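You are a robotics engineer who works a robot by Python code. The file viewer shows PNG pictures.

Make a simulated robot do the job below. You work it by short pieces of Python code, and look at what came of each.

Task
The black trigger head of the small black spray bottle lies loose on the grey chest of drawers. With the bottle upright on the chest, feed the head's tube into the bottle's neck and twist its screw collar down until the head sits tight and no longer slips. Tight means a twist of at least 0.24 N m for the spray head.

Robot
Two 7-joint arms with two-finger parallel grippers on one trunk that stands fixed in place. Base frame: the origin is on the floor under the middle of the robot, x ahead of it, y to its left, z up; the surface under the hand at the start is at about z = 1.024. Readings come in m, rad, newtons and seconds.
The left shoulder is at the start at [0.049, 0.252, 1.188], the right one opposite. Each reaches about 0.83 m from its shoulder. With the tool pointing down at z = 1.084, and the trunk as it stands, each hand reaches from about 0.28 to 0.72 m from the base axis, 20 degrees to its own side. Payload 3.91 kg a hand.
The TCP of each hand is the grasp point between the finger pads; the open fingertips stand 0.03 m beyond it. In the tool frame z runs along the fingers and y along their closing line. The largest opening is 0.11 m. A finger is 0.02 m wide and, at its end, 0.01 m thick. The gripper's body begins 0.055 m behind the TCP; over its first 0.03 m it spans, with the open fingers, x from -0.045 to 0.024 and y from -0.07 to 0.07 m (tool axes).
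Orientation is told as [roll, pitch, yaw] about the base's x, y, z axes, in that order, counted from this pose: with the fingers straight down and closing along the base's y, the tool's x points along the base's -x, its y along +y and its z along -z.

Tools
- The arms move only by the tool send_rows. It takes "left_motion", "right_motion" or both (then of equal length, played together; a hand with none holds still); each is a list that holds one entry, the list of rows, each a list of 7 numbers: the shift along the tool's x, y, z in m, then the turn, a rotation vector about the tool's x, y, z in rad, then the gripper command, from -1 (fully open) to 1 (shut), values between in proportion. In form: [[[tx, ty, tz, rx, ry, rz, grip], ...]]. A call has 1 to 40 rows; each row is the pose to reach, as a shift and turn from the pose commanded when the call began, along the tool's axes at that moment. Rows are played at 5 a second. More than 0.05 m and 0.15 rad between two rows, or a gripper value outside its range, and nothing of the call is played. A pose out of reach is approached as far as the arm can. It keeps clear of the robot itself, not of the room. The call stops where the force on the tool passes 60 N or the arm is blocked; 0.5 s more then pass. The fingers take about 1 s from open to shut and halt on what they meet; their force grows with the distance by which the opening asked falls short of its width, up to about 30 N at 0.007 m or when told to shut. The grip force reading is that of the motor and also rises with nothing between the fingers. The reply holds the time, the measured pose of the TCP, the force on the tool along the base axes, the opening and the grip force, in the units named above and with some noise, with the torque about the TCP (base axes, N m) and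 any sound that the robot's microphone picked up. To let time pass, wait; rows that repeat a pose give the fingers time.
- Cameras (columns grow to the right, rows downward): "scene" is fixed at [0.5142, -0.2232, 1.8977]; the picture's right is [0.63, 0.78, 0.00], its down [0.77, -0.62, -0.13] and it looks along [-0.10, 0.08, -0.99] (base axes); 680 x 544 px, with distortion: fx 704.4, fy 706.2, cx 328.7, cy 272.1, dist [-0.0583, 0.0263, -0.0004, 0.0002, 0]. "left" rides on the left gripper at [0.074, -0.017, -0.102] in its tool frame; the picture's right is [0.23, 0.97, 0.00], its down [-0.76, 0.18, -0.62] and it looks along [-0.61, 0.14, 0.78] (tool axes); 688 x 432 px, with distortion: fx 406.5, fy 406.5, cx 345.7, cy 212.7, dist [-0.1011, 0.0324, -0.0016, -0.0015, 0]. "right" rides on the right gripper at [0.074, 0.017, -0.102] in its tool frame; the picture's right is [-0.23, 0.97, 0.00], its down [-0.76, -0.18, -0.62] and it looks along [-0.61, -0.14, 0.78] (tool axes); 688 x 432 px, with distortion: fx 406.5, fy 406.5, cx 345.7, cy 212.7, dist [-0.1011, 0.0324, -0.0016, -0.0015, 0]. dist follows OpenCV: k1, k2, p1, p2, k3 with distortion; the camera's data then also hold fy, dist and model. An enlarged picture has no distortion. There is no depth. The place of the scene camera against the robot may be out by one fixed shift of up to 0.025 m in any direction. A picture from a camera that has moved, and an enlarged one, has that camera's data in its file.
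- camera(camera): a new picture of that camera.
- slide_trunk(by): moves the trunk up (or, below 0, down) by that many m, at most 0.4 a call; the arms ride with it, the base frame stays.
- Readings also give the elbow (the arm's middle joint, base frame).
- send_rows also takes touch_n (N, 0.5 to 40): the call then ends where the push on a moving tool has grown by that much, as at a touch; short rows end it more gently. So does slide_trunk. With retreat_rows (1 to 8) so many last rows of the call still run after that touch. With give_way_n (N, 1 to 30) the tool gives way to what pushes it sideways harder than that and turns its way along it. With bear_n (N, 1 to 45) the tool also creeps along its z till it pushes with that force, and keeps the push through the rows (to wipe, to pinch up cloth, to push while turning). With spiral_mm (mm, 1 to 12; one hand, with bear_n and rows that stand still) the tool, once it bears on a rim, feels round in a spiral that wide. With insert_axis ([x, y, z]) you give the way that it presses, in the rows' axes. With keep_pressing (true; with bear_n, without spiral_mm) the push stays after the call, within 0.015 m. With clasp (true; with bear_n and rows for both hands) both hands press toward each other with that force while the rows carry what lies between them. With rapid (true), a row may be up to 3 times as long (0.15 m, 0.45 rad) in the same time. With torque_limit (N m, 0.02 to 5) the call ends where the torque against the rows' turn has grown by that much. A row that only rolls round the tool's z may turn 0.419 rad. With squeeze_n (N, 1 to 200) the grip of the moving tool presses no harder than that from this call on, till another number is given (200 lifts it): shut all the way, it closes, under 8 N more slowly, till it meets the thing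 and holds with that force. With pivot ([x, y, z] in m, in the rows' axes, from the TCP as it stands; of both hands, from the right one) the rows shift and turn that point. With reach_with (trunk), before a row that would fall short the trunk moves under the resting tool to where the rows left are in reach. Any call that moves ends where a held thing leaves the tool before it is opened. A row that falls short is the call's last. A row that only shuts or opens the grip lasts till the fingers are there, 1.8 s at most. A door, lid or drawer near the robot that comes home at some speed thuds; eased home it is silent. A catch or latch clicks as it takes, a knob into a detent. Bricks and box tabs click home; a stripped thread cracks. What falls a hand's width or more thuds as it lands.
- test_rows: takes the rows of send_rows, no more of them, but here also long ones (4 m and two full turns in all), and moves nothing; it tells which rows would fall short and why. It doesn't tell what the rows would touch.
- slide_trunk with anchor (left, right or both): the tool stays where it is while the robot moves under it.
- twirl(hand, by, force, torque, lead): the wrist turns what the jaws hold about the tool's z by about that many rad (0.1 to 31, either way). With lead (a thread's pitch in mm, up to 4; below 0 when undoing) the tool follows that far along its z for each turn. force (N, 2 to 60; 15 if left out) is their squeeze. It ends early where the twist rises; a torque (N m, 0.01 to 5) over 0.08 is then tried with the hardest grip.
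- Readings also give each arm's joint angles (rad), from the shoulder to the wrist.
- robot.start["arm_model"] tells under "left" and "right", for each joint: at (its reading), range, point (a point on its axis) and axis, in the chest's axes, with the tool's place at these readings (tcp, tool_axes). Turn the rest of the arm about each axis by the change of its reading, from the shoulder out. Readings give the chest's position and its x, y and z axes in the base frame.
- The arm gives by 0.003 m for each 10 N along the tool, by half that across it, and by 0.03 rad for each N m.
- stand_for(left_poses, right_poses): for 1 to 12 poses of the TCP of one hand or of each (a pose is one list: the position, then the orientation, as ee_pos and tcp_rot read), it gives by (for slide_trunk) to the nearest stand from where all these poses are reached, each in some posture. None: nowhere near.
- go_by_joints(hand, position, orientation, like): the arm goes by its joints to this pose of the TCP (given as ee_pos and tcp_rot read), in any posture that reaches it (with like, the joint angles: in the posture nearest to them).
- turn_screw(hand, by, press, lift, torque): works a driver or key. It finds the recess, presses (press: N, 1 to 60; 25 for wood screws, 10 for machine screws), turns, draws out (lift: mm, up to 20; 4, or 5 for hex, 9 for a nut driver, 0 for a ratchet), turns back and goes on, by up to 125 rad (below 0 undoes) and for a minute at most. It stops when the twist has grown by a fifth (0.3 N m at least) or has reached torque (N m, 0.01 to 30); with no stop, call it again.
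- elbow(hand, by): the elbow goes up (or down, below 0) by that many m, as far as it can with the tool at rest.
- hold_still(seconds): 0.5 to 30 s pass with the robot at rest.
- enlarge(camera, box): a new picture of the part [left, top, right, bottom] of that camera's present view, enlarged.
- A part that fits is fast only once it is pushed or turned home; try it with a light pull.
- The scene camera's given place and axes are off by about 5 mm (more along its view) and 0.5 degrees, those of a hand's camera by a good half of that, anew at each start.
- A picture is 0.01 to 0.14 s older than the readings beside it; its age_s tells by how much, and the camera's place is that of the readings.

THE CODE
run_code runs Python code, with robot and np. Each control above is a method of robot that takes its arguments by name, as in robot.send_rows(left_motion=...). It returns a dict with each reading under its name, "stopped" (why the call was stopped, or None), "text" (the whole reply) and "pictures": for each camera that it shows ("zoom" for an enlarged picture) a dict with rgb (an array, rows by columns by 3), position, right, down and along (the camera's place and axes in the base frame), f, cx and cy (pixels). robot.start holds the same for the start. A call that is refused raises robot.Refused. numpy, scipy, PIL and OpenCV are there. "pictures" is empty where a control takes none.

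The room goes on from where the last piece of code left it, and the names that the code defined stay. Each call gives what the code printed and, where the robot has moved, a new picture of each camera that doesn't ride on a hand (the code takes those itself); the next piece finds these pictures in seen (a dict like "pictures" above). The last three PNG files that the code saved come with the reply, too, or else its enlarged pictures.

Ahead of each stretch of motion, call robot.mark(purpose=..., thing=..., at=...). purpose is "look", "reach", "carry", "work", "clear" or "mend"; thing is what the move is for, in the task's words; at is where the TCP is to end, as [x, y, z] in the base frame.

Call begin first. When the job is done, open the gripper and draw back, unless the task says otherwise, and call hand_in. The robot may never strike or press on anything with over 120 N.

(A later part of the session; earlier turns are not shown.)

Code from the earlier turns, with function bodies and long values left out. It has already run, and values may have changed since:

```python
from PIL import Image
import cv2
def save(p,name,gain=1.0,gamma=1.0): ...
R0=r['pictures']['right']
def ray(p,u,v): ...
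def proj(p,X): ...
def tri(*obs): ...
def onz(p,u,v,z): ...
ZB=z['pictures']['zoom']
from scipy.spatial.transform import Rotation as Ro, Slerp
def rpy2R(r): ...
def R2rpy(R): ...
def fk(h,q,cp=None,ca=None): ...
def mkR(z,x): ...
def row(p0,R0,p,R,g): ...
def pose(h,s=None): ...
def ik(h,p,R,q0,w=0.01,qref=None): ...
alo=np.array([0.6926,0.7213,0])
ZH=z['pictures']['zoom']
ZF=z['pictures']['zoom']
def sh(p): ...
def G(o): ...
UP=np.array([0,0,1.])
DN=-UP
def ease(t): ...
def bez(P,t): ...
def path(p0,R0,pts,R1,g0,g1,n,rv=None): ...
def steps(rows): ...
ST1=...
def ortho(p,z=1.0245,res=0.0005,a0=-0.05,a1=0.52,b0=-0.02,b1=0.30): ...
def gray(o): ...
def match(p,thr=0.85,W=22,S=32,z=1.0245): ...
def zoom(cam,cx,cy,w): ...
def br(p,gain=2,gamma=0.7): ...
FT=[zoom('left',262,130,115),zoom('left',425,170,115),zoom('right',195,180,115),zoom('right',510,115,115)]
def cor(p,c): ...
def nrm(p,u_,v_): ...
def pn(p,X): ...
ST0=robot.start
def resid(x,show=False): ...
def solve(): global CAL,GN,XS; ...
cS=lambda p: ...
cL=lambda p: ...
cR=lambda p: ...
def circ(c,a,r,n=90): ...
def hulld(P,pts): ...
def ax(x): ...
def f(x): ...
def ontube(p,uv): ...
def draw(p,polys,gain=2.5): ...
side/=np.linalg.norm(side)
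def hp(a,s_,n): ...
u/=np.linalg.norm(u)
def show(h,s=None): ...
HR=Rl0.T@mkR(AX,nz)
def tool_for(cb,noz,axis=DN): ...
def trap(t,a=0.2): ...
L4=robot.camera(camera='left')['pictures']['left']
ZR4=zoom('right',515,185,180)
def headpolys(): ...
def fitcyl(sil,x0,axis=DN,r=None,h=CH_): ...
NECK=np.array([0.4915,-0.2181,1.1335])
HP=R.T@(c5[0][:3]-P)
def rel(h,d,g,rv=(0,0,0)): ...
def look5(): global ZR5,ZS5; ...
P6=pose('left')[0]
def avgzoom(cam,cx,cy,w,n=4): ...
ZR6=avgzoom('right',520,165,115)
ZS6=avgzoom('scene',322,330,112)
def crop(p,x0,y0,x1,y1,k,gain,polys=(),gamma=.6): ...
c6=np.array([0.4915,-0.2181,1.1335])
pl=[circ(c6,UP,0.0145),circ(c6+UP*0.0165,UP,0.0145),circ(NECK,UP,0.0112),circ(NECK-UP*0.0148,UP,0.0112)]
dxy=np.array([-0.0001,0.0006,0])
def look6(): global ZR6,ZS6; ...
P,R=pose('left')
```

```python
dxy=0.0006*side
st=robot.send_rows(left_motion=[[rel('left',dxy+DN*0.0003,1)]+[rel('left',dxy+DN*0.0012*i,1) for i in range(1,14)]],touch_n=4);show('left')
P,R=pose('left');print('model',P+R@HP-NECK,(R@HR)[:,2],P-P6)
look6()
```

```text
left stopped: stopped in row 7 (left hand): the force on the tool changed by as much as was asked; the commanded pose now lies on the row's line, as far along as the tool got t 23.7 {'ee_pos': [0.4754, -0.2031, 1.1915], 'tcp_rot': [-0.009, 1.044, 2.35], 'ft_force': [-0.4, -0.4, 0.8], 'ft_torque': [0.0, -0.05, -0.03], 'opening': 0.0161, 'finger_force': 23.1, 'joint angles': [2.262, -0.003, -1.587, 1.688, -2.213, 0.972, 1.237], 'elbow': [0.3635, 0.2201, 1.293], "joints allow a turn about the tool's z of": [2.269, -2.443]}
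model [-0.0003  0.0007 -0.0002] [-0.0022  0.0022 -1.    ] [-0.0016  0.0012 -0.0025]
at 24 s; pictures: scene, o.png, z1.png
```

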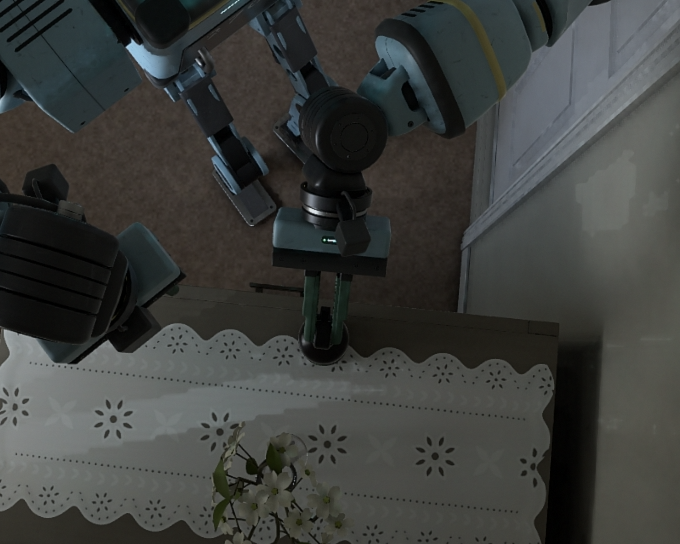

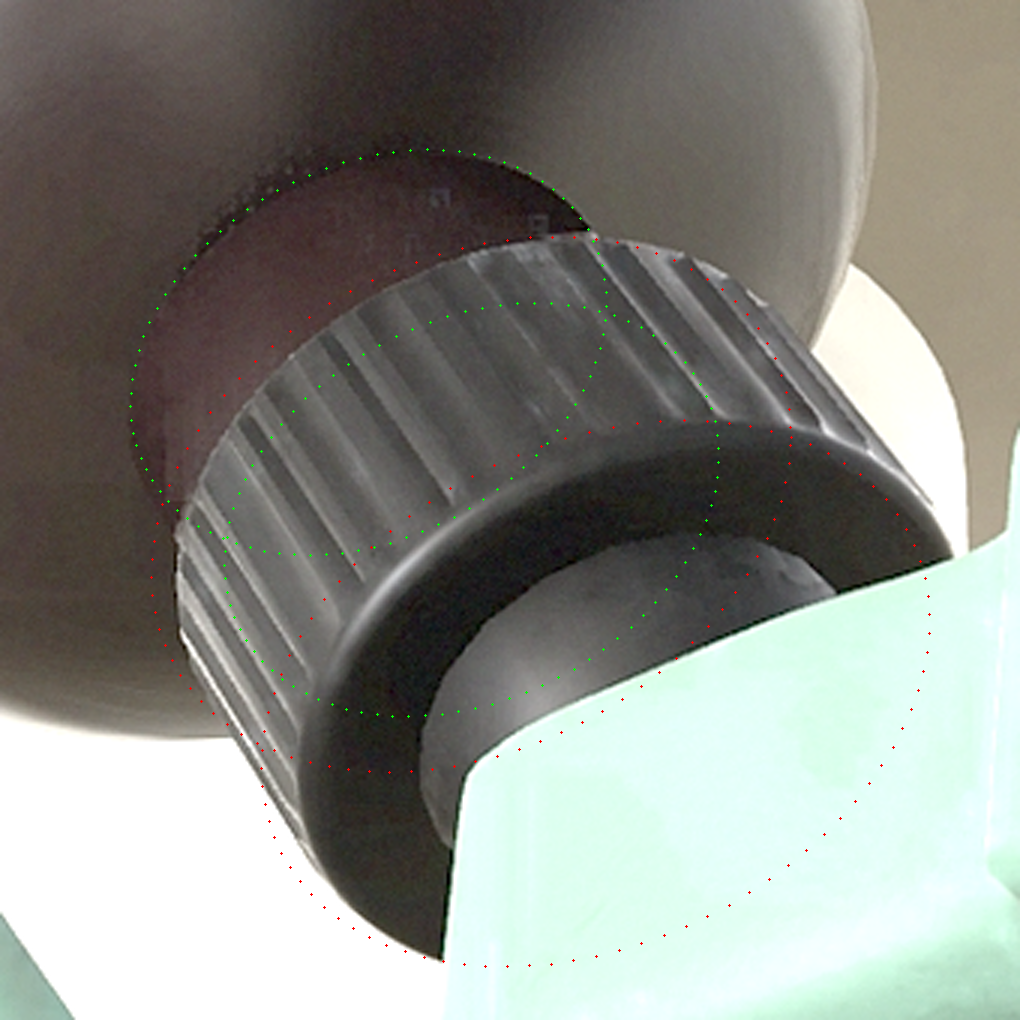

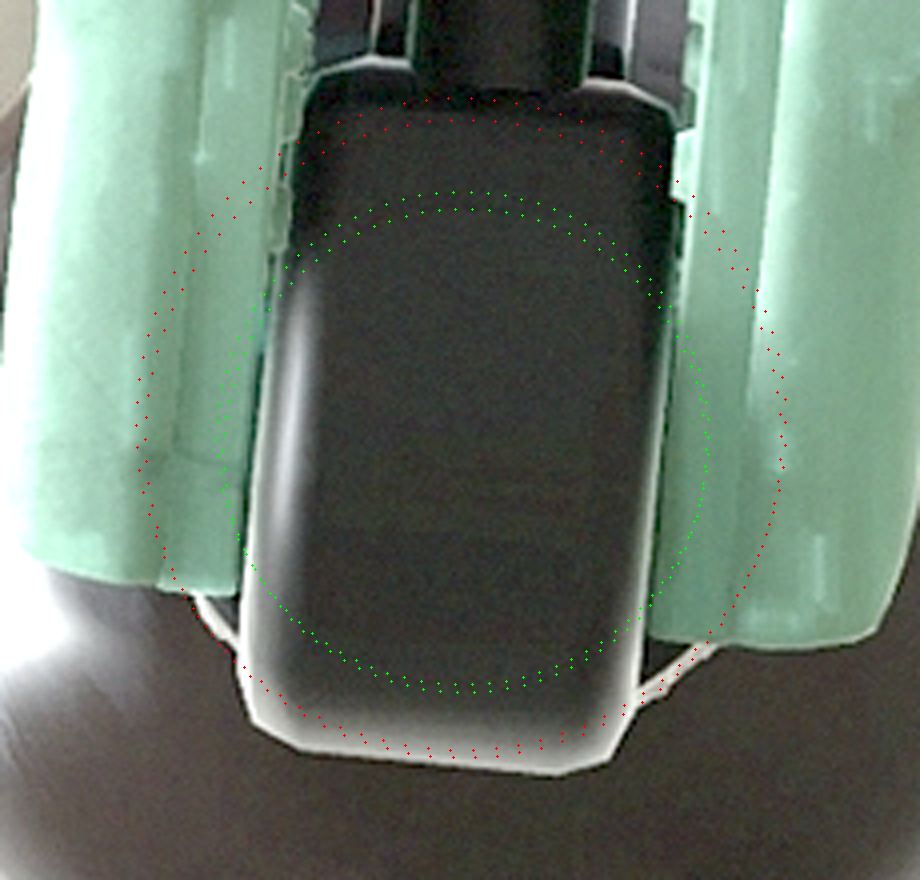

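```python
P,R=pose('left')
robot.mark(purpose='work',thing="screw collar onto the bottle's neck",at=list(map(float,P+[0,0,-0.008])))
st=robot.send_rows(left_motion=[[[0,0,0,0,0,0,1]]*2],bear_n=4,spiral_mm=2,insert_axis=list(map(float,R.T@DN)));print(st['text'])
P,R=pose('left');print('model',P+R@HP-NECK,(R@HR)[:,2],P-P6)
look6();save(zoom('left',342,190,230),'l.png',2.5,.6)
```

```text
clock: 33.3
left_ee_pos: [0.4757, -0.2033, 1.1818]
left_tcp_rot: [-0.013, 1.05, 2.327]
left_ft_force: [0.3, 0.4, -0.1]
left_mean force: [0.09, 0.08, 3.34]
left_ft_torque: [0.0, 0.01, 0.01]
left_opening: 0.0161
left_finger_force: 23.1
left_joint angles: [2.224, 0.003, -1.58, 1.7, -2.248, 0.967, 1.222]
left_elbow: [0.3688, 0.2236, 1.28]
right_ee_pos: [0.3719, -0.3323, 1.306]
right_tcp_rot: [0.004, -0.002, -0.001]
right_ft_force: [-0.4, 0.7, 0.6]
right_mean force: [-0.05, -0.04, 0.0]
right_ft_torque: [0.0, -0.01, 0.01]
right_opening: 0.0517
right_finger_force: 0.1
right_joint angles: [0.182, 2.304, 0.689, 1.77, -0.766, 1.756, -2.529]
right_elbow: [0.1158, -0.4836, 1.4173]
left joints allow a turn about the tool's z of: [2.269, -2.443]
the left tool went since the first touch: [-0.0006, -0.0002, -0.0088]
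trunk travel left (down, up): [-0.447, 0.068]
chest position: [0.0299, 0.0007, 1.1949]
chest axes: [[0.9326, 0.0, -0.3608], [0.0, 1.0, 0.0], [0.3608, 0.0, 0.9326]]
stopped in row 2 (left hand): it sank and bears again, or is held from two sides; the commanded pose is now the measured one
model [ 0.      0.     -0.0098] [ 0.0035 -0.0007 -1.    ] [-0.0013  0.001  -0.0122]
at 33 s; pictures: scene, o.png, z1.png, l.png
```

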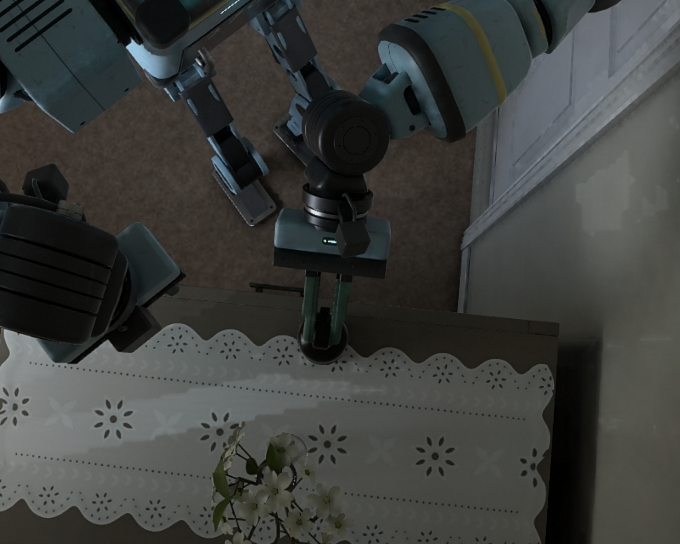

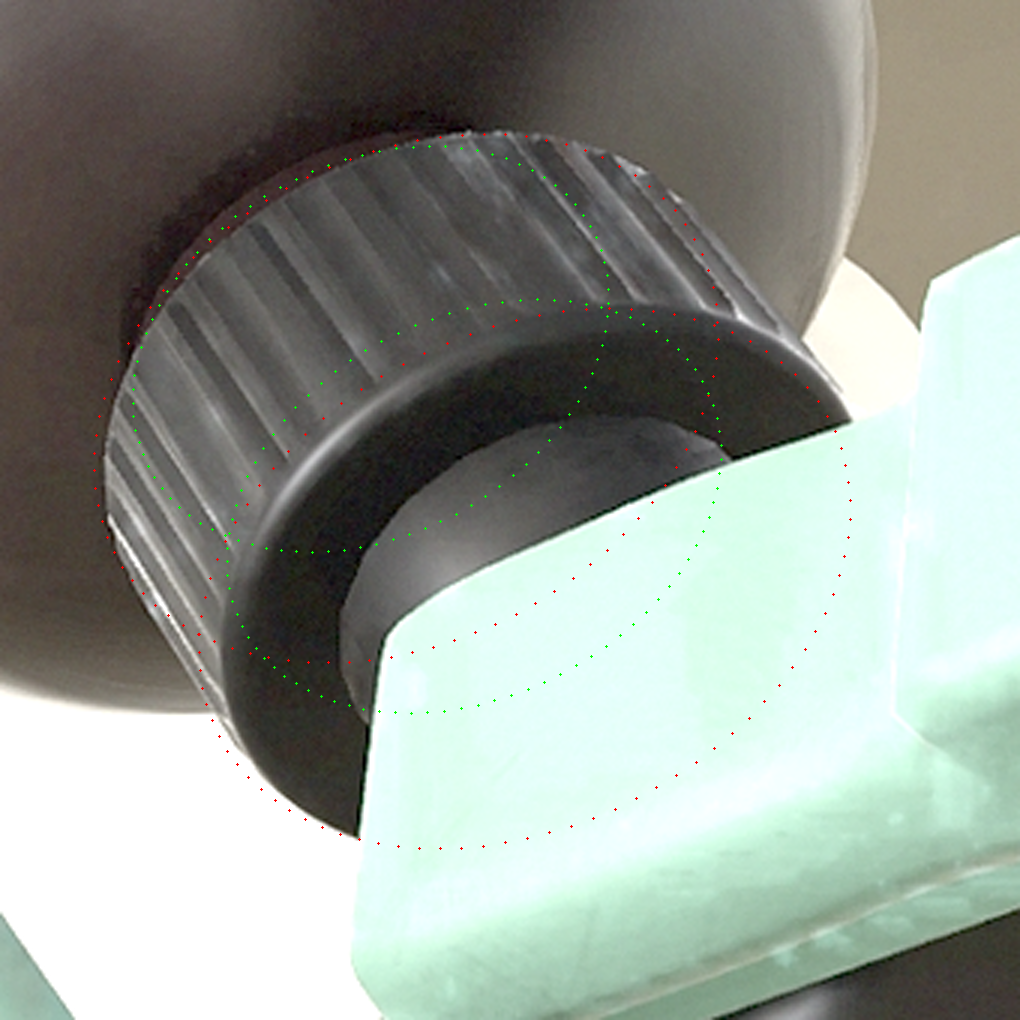

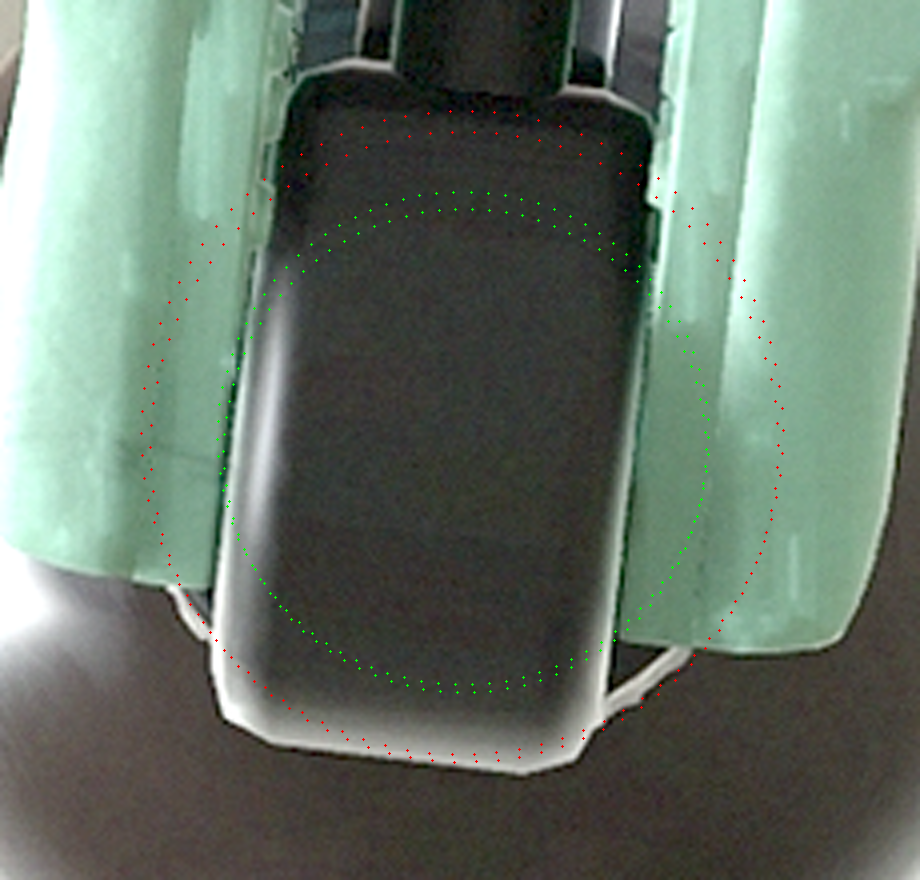

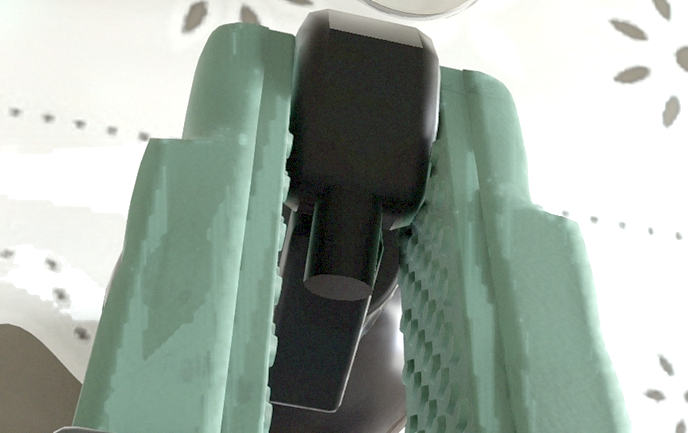

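```python
P,R=pose('left')
pt=np.radians(8);Rb=mkR(u*np.cos(pt)+DN*np.sin(pt),UP);BC=np.array([0.4908,-0.2180,0])
pb=BC+[0,0,1.070]-0.006*u
rows=path(P,R,[P+DN*0.06,pb],Rb,0,0,10)
for i,r in enumerate(rows): r[6]=G(min(0.08,0.05+0.015*i))
rows=[[0,0,0,0,0,0,G(0.034)]]+rows
t=robot.test_rows(left_motion=[rows]);print(t['text'],steps(rows))
q,e=ik('left',pb,Rb,st['left_joint angles']);print(q,e,fk('left',q)[2][3],fk('left',q)[2][3]@alo)
if 'every row' in t['text']:
    robot.mark(purpose='reach',thing='small black spray bottle',at=list(map(float,pb)))
    st=robot.send_rows(left_motion=[rows]);show('left')
    ZR7=avgzoom('right',505,140,160,2);ZS7=avgzoom('scene',322,330,112,2);L7=robot.camera(camera='left')['pictures']['left']
    Image.fromarray(np.hstack([br(ZR7,2.5,.6),br(L7,2,.6)])).save('o.png');save(ZS7,'z1.png',3,.6)
```

```text
left hand would fall short: row 8, 9, 10, 11 (row 8: joint 5 at its end (1 is at the shoulder); short by 0.017 m and 0.052 rad; another posture of the arm reaches the last pose; with reach_with the robot looks for a place from which the rows are in reach) (np.float64(0.01683367056959578), np.float64(0.056496397754183074))
[ 2.5686 -0.4014 -2.2838  1.7153 -2.8623  0.9483  2.5088] 0.4146558438219804 [0.3006 0.1019 1.3468] 0.2816897301298723
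at 33 s; pictures: scene
```

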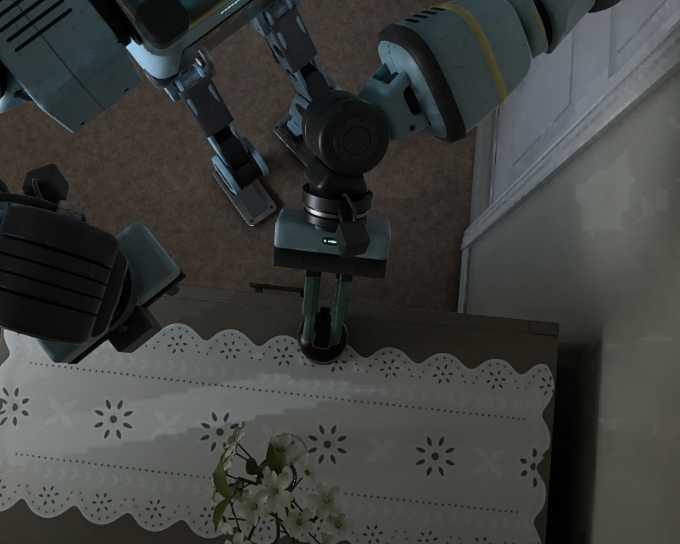

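```python
def holdrows(az,pt,z=1.068,short=0.008):
    v=np.array([np.cos(np.radians(az)),np.sin(np.radians(az)),0]);pt=np.radians(pt)
    Rb=mkR(v*np.cos(pt)+DN*np.sin(pt),UP);pb=BC+[0,0,z]-short*v
    rows=path(P,R,[P+DN*0.06,pb],Rb,0,0,10)
    for i,r in enumerate(rows): r[6]=G(min(0.08,0.05+0.015*i))
    return [[0,0,0,0,0,0,G(0.034)]]+rows,pb,Rb
for az in(-45,-35,-25):
    for pt in(10,15,20):
        rows,pb,Rb=holdrows(az,pt);q,e=ik('left',pb,Rb,st['left_joint angles'])
        print(az,pt,robot.test_rows(left_motion=[rows])['text'][:90],q.round(2),round(e,3),fk('left',q)[2][3],round(fk('left',q)[2][3]@alo,3))
```

```text
-45 10 left hand would fall short: row 8, 9, 10, 11 (row 8: joint 5 at its end (1 is at the shoul [ 2.58 -0.4  -2.29  1.72 -2.86  0.92  2.52] 0.371 [0.2993 0.1021 1.3489] 0.281
-45 15 left hand would fall short: row 9, 10, 11 (row 9: joint 5 at its end (1 is at the shoulder [ 2.25 -0.13 -2.01  1.72 -2.86  0.88  1.95] 0.198 [0.3638 0.1837 1.2739] 0.384
-45 20 every row is in reach [ 1.89 -0.01 -1.69  1.72 -2.86  0.95  1.45] 0.0 [0.3803 0.2198 1.1683] 0.422
-35 10 left hand would fall short: row 9, 10, 11 (row 9: the arm would meet the robot's body; sho [ 2.5  -0.4  -2.29  1.71 -2.86  1.07  2.5 ] 0.001 [0.3115 0.102  1.3281] 0.289
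-35 15 every row is in reach [ 2.23 -0.2  -2.02  1.71 -2.86  1.09  2.04] 0.0 [0.3602 0.1612 1.2656] 0.366
-35 20 every row is in reach [ 1.95 -0.1  -1.74  1.7  -2.85  1.15  1.6 ] 0.0 [0.3767 0.1908 1.1846] 0.399
-25 10 left hand would fall short: row 10, 11 (row 10: the arm would meet the robot's body; short [ 2.17 -0.29 -2.02  1.65 -2.86  1.33  2.07] 0.0 [0.3546 0.1331 1.2475] 0.342
-25 15 every row is in reach [ 2.04 -0.22 -1.86  1.65 -2.86  1.34  1.84] 0.0 [0.3665 0.1529 1.2107] 0.364
-25 20 every row is in reach [ 2.   -0.2  -1.78  1.64 -2.79  1.33  1.72] 0.0 [0.3687 0.1585 1.1999] 0.37
at 33 s; pictures: scene
```

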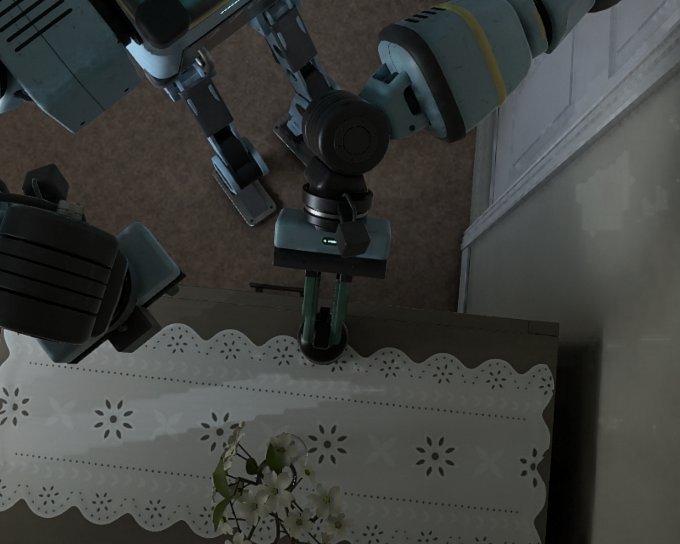

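```python
rows,pb,Rb=holdrows(-32,21,1.072,0.012)
t=robot.test_rows(left_motion=[rows]);print(t['text'],steps(rows),pb)
if 'every row' in t['text']:
    robot.mark(purpose='reach',thing='small black spray bottle',at=list(map(float,pb)))
    st=robot.send_rows(left_motion=[rows]);show('left')
    ZR7=avgzoom('right',505,140,160,2);ZS7=avgzoom('scene',322,330,112,2);L7=robot.camera(camera='left')['pictures']['left']
    Image.fromarray(np.hstack([br(ZR7,2.5,.6),br(L7,2,.6)])).save('o.png');save(ZS7,'z1.png',3,.6)
```

```text
every row is in reach (np.float64(0.016519031421306334), np.float64(0.04274120324703892)) [ 0.4806 -0.2116  1.072 ]
left stopped: None t 36.4 {'ee_pos': [0.4805, -0.2102, 1.0722], 'tcp_rot': [0.003, 1.204, 2.584], 'ft_force': [0.1, -0.6, 0.0], 'ft_torque': [-0.01, -0.04, 0.02], 'opening': 0.08, 'finger_force': 0.1, 'joint angles': [1.983, -0.117, -1.754, 1.705, -2.798, 1.208, 1.646], 'elbow': [0.3746, 0.1853, 1.1999], "joints allow a turn about the tool's z of": [0.873, -1.396]}
Traceback (most recent call last):
  File "code26", line 8, in <module>
    Image.fromarray(np.hstack([br(ZR7,2.5,.6),br(L7,2,.6)])).save('o.png');save(ZS7,'z1.png',3,.6)
                    ~~~~~~~~~^^^^^^^^^^^^^^^^^^^^^^^^^^^^^^
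ValueError: all the input array dimensions except for the concatenation axis must match exactly, but along dimension 0, the array at index 0 has size 433 and the array at index 1 has size 432
at 36 s; pictures: scene, 118_zoom.png, 119_zoom.png, 120_zoom.png
```

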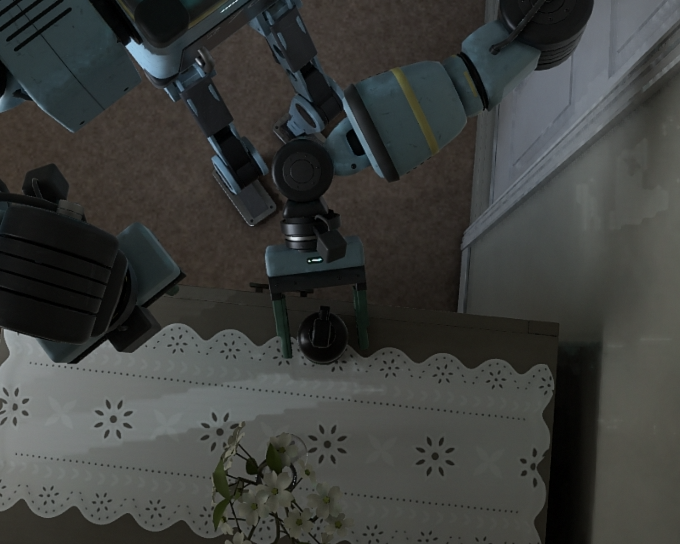

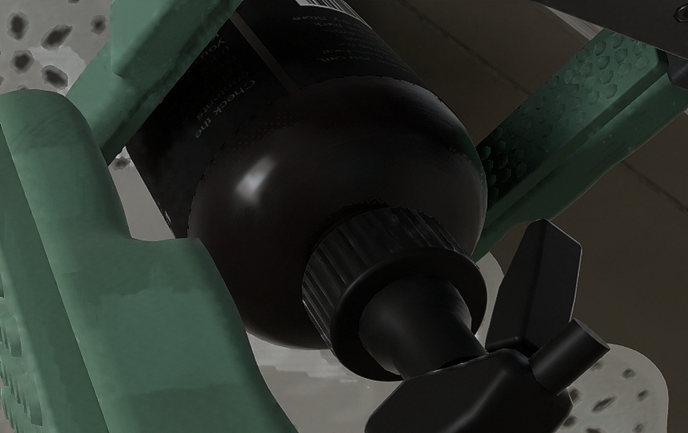

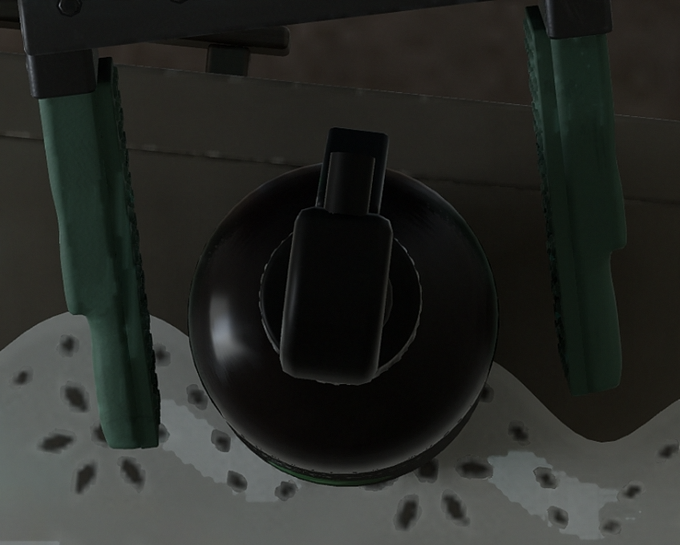

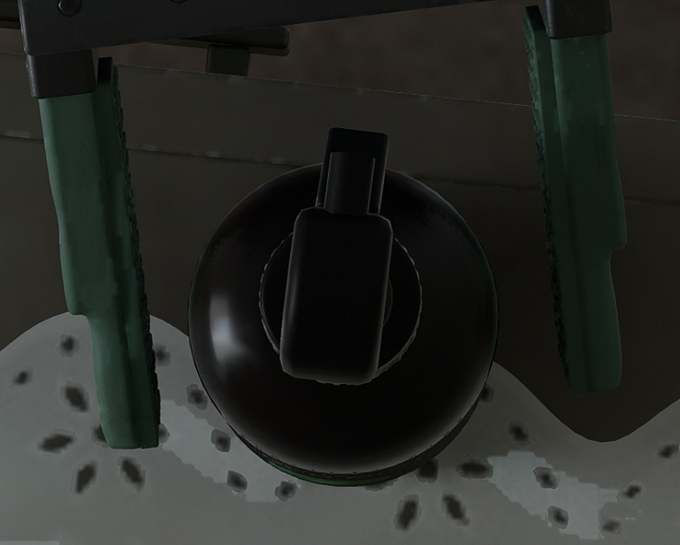

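```python
Pr,Rr=pose('right')
for uv in [(160,32),(95,52),(85,98),(195,78),(192,112),(115,68)]:
    print(uv,[round(float(np.linalg.norm((onz(cS(ZH),*uv,z)-Pr)[:2])),4) for z in(1.405,1.42,1.435,1.45)])
for uv in [(358,106),(383,114),(305,126),(412,172),(350,175),(303,148)]:
    print(uv,[(z,proj(cL(L4),onz(cS(ZF),*uv,z))[0].round()) for z in(1.24,1.27,1.30,1.33)])
c7=fitcyl([(cR(ZR7),[(302,285),(315,245),(345,217),(385,206),(420,213),(487,290),(335,355),(380,380)]),(cS(ZS7),[(259,304),(422,304),(408,348),(283,243),(405,256),(272,345)])],np.r_[0.490,-0.218,1.123,0.0145]);print(c7)
a=onz(cS(ZS7),359,130,1.152)-onz(cS(ZS7),327,382,1.170);print(np.degrees(np.arctan2(a[1],a[0])))
AXY=c7[0][:3].copy();CBZ=AXY[2];AXY[2]=0
def Rtw(az): return mkR(DN,[np.cos(np.radians(az)),np.sin(np.radians(az)),0])
ph=AXY+UP*1.226
q,e=ik('right',ph,Rtw(134),st['right_joint angles']);print(q,e,fk('right',q)[2][3:6])
q,e=ik('right',ph+DN*0.07,Rtw(134),q);print(q,e,fk('right',q)[2][3:6])
save(zoom('scene',325,235,112),'z1.png',3,.6);save(L7,'l.png',2,.6);save(robot.camera(camera='right')['pictures']['right'],'r.png',1.6,.6)
```

```text
(160, 32) [0.1039, 0.0978, 0.0919, 0.0862]
(95, 52) [0.1071, 0.1001, 0.0932, 0.0865]
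(85, 98) [0.0962, 0.0892, 0.0823, 0.0756]
(195, 78) [0.086, 0.0807, 0.0757, 0.071]
(192, 112) [0.0757, 0.0705, 0.0656, 0.0611]
(115, 68) [0.0992, 0.0926, 0.0861, 0.0798]
(358, 106) [(1.24, array([398.,  58.])), (1.27, array([413.,  20.])), (1.3, array([433., -30.])), (1.33, array([461., -98.]))]
(383, 114) [(1.24, array([387.,  54.])), (1.27, array([402.,  15.])), (1.3, array([421., -35.])), (1.33, array([ 447., -104.]))]
(305, 126) [(1.24, array([419.,  55.])), (1.27, array([436.,  18.])), (1.3, array([458., -31.])), (1.33, array([488., -97.]))]
(412, 172) [(1.24, array([374.,  33.])), (1.27, array([388.,  -6.])), (1.3, array([405., -57.])), (1.33, array([ 428., -127.]))]
(350, 175) [(1.24, array([399.,  37.])), (1.27, array([415.,  -2.])), (1.3, array([434., -52.])), (1.33, array([ 461., -120.]))]
(303, 148) [(1.24, array([419.,  48.])), (1.27, array([436.,  11.])), (1.3, array([457., -38.])), (1.33, array([ 487., -104.]))]
(array([ 0.4897, -0.2177,  1.1246,  0.0146]), array([-0.39,  0.16,  0.54,  0.05, -0.64,  0.59, -0.48, -0.1 ,  0.21,  0.19,  0.39, -0.14, -0.65,  0.4 ]))
133.90463778684585
[-0.331   2.5656  0.9701  1.5581 -0.8741  1.5584 -1.5838] 0.0001091780421442183 [[ 0.2501 -0.4117  1.4006]
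 [ 0.3376 -0.3609  1.4186]
 [ 0.4897 -0.2178  1.416 ]]
[-0.4049  2.5294  0.9209  1.6905 -0.9551  1.405  -1.5266] 1.5225618449094735e-05 [[ 0.2616 -0.4229  1.3796]
 [ 0.348  -0.3673  1.3805]
 [ 0.4898 -0.2178  1.346 ]]
at 36 s; pictures: z1.png, l.png, r.png
```

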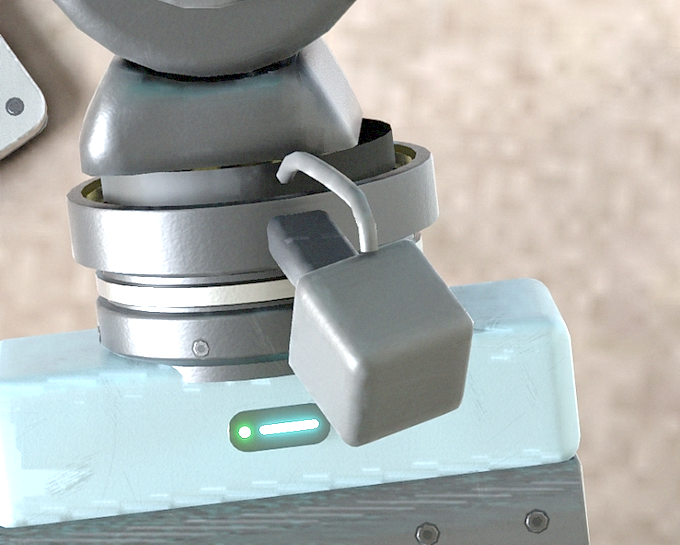

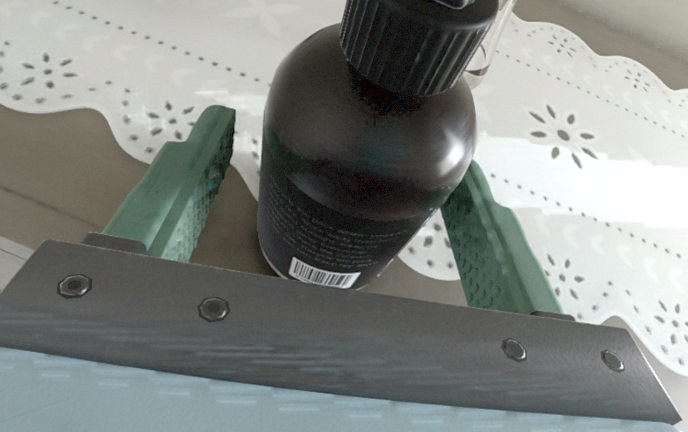

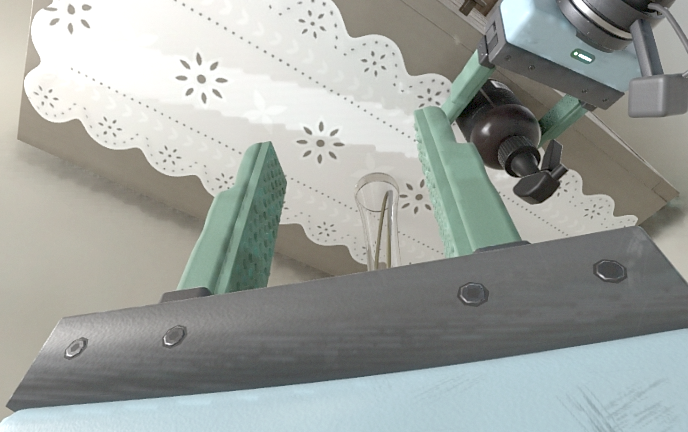

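```python
Pr,Rr=pose('right');Pl,Rl=pose('left')
ph=AXY+UP*1.215
rows=path(Pr,Rr,[(Pr+ph)/2-0.03*u+UP*0.03,ph+UP*0.05,ph],Rtw(134),G(0.05),G(0.046),11)
dy=float((np.array([0.4899,-0.2178,1.07])-Pl)@Rl[:,1]);print(dy)
dy=float(np.sign(dy)*0.0016)
lr=[[0,dy,0,0,0,0,G(0.07)],[0,dy,0,0,0,0,G(0.062)]]+[[0,dy,0,0,0,0,1]]*9
t=robot.test_rows(left_motion=[lr],right_motion=[rows]);print(t['text'],steps(rows))
if 'every row' in t['text']:
    robot.mark(purpose='reach',thing='screw collar of the trigger head',at=list(map(float,AXY+UP*1.156)))
    st=robot.send_rows(left_motion=[lr],right_motion=[rows]);show('left');show('right');ST8=st
    R8=avgzoom('right',345,125,230,2);L8=avgzoom('left',400,70,230,2)
    pl=[circ(AXY+UP*CBZ,UP,0.0146),circ(AXY+UP*(CBZ+0.0165),UP,0.0146)]
    Image.fromarray(crop(cR(R8),0,0,688,432,2,3,pl)).save('r.png');Image.fromarray(crop(cL(L8),0,0,688,432,2,3,pl)).save('l.png')
```

```text
0.0014389030537942048
every row is in reach (np.float64(0.02968538866921488), np.float64(0.10904430691670292))
left stopped: None t 39.1 {'ee_pos': [0.4816, -0.2128, 1.0705], 'tcp_rot': [0.002, 1.202, 2.587], 'ft_force': [1.0, 0.0, 0.7], 'ft_torque': [0.03, 0.03, 0.0], 'opening': 0.0582, 'finger_force': 22.6, 'joint angles': [1.983, -0.126, -1.751, 1.698, -2.796, 1.218, 1.644], 'elbow': [0.3748, 0.1814, 1.1996], "joints allow a turn about the tool's z of": [0.873, -1.396]}
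right stopped: None t 39.1 {'ee_pos': [0.4878, -0.2173, 1.2129], 'tcp_rot': [-0.008, -0.002, -0.802], 'ft_force': [-0.2, -0.5, 0.1], 'ft_torque': [0.01, 0.0, -0.03], 'opening': 0.0455, 'finger_force': 0.0, 'joint angles': [-0.408, 2.529, 1.065, 1.587, -0.949, 1.587, -1.531], 'elbow': [0.2594, -0.4216, 1.3818], "joints allow a turn about the tool's z of": [4.538, -1.571]}
at 39 s; pictures: scene, r.png, l.png
```

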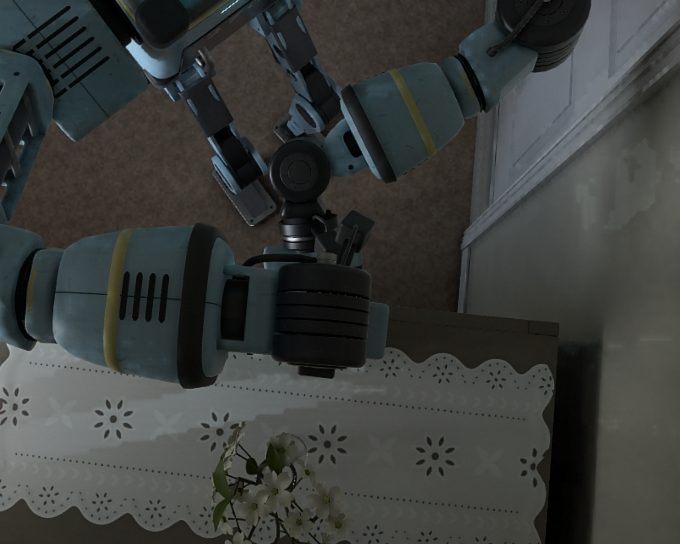

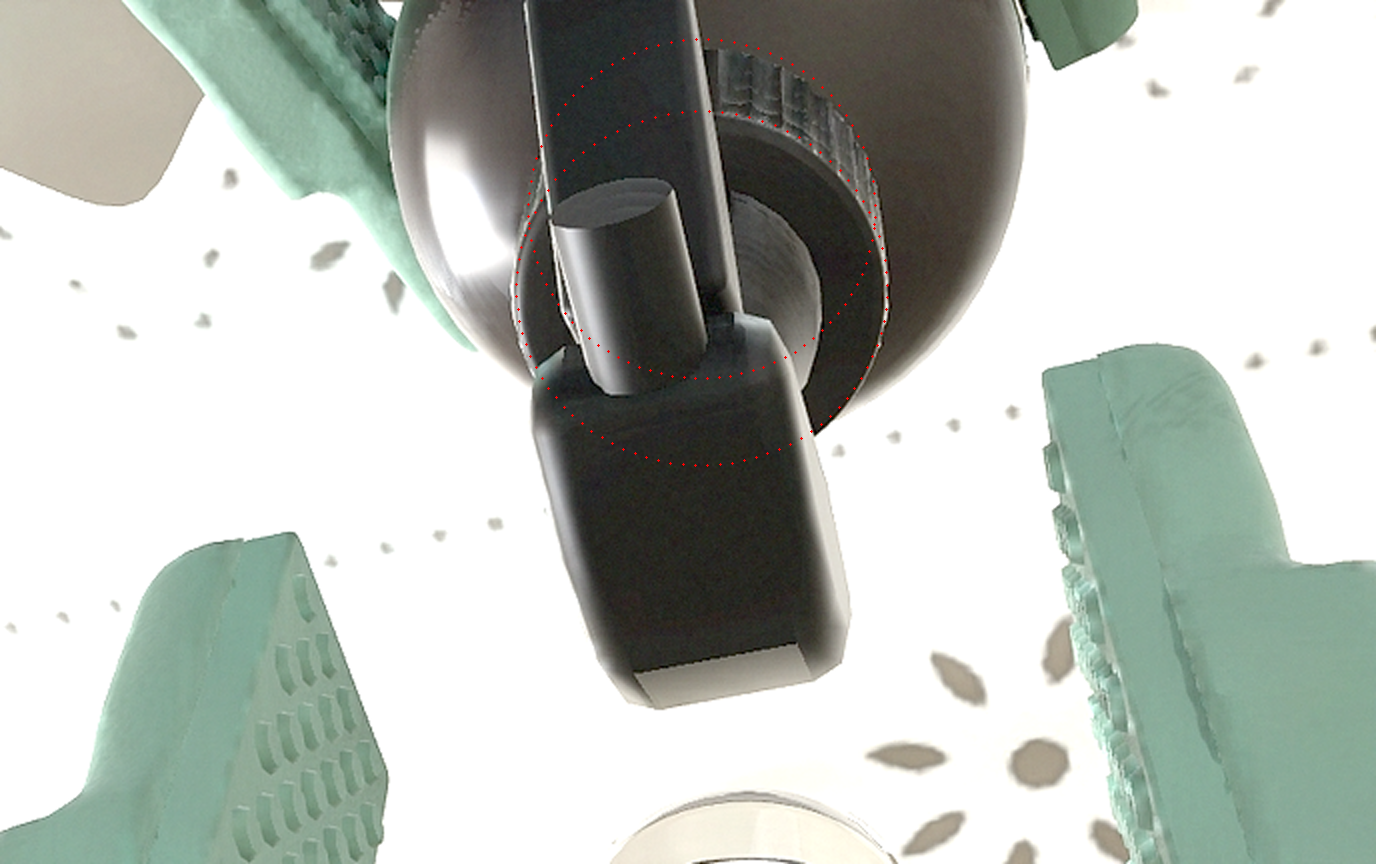

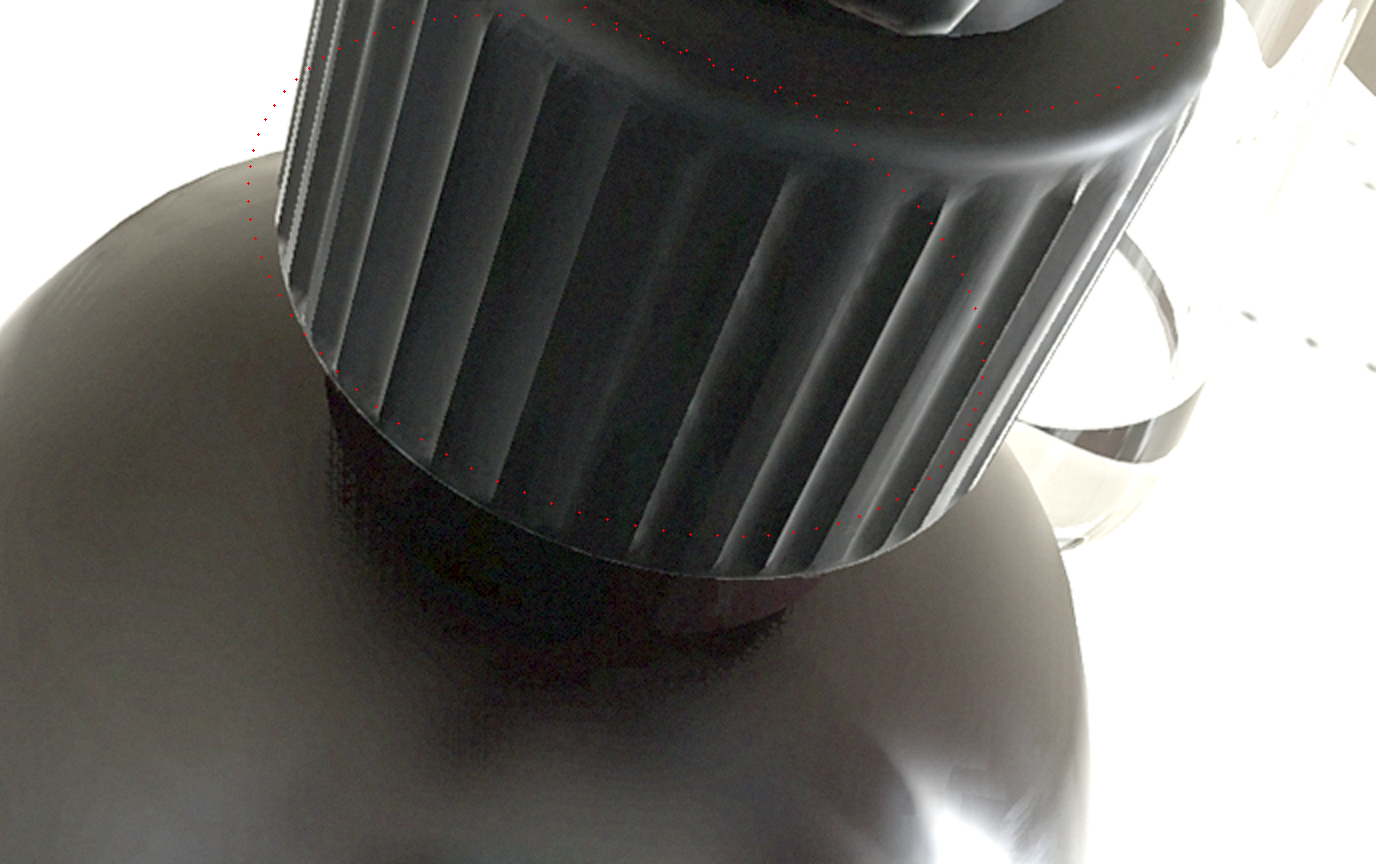

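```python
Pr,Rr=pose('right')
print('cam in tool',Rr.T@(R8['position']-Pr), pose('right',ST0)[1].T@(R0['position']-pose('right',ST0)[0]),pose('right',ST1)[1].T@(FT[2]['position']-pose('right',ST1)[0]))
c8=fitcyl([(cR(R8),[(255,147),(260,183),(266,97),(444,148),(436,186),(410,216),(360,24.5),(395,35),(425,64)]),(cL(L8),[(138,115),(165,187),(246,250),(316,280),(385,289),(465,263),(607,25),(152,25)])],np.r_[AXY[:2],1.124,0.0146],r=0.0147);print(c8)
tg=np.r_[c8[0][:2],c8[0][2]+0.0325]
d=tg-Pr;rv=Ro.from_matrix(Rtw(134)@Rr.T).as_rotvec();print(d,rv)
robot.mark(purpose='reach',thing='screw collar of the trigger head',at=list(map(float,tg)))
st=robot.send_rows(right_motion=[[rel('right',d*[min(1,i/3),min(1,i/3),ease(i/6)],G(0.046-0.001*i),rv*i/6) for i in range(1,7)]]);show('left');show('right')
R9=avgzoom('right',345,150,260,2);L9=avgzoom('left',410,70,300,2)
Pr,Rr=pose('right');tipc=Pr+0.0295*Rr[:,2]
pl=[circ(tipc+DN*0.003,UP,0.0147),circ(tipc+UP*0.0135,UP,0.0147)]+[np.linspace(tipc+Rr@[-0.0096,s_*(st['right_opening']/2+0.0008),0],tipc+Rr@[0.0096,s_*(st['right_opening']/2+0.0008),0],21) for s_ in(-1,1)]
Image.fromarray(crop(cR(R9),0,0,688,432,2,3,pl)).save('r.png');Image.fromarray(crop(cL(L9),0,0,688,432,2,3,pl)).save('l.png')
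```

```text
cam in tool [ 0.0737  0.0181 -0.1031] [ 0.0745  0.018  -0.1008] [ 0.0745  0.0179 -0.1008]
(array([ 0.4902, -0.2194,  1.1222,  0.0146]), array([ 0.16,  0.49, -0.54,  0.71,  0.72,  0.26,  0.16,  0.47,  0.59, -0.39, -0.17, -0.22,  0.18,  0.47,  0.56,  0.68, -0.16]))
[ 0.0024 -0.0021 -0.0582] [ 0.007  -0.0044 -0.0008]
left stopped: None t 40.6 {'ee_pos': [0.4816, -0.2129, 1.0705], 'tcp_rot': [0.0, 1.202, 2.588], 'ft_force': [-0.3, 0.2, -0.3], 'ft_torque': [0.05, 0.01, -0.02], 'opening': 0.0582, 'finger_force': 22.4, 'joint angles': [1.983, -0.126, -1.751, 1.7, -2.796, 1.218, 1.646], 'elbow': [0.3748, 0.1814, 1.1996]}
right stopped: None t 40.6 {'ee_pos': [0.4905, -0.2206, 1.1532], 'tcp_rot': [-0.001, 0.0, -0.8], 'ft_force': [0.4, -0.6, 0.2], 'ft_torque': [-0.04, -0.03, 0.0], 'opening': 0.0395, 'finger_force': 0.1, 'joint angles': [-0.468, 2.494, 1.007, 1.688, -1.016, 1.454, -1.501], 'elbow': [0.2656, -0.4359, 1.3603], "joints allow a turn about the tool's z of": [4.538, -1.571]}
at 41 s; pictures: scene, r.png, l.png
```

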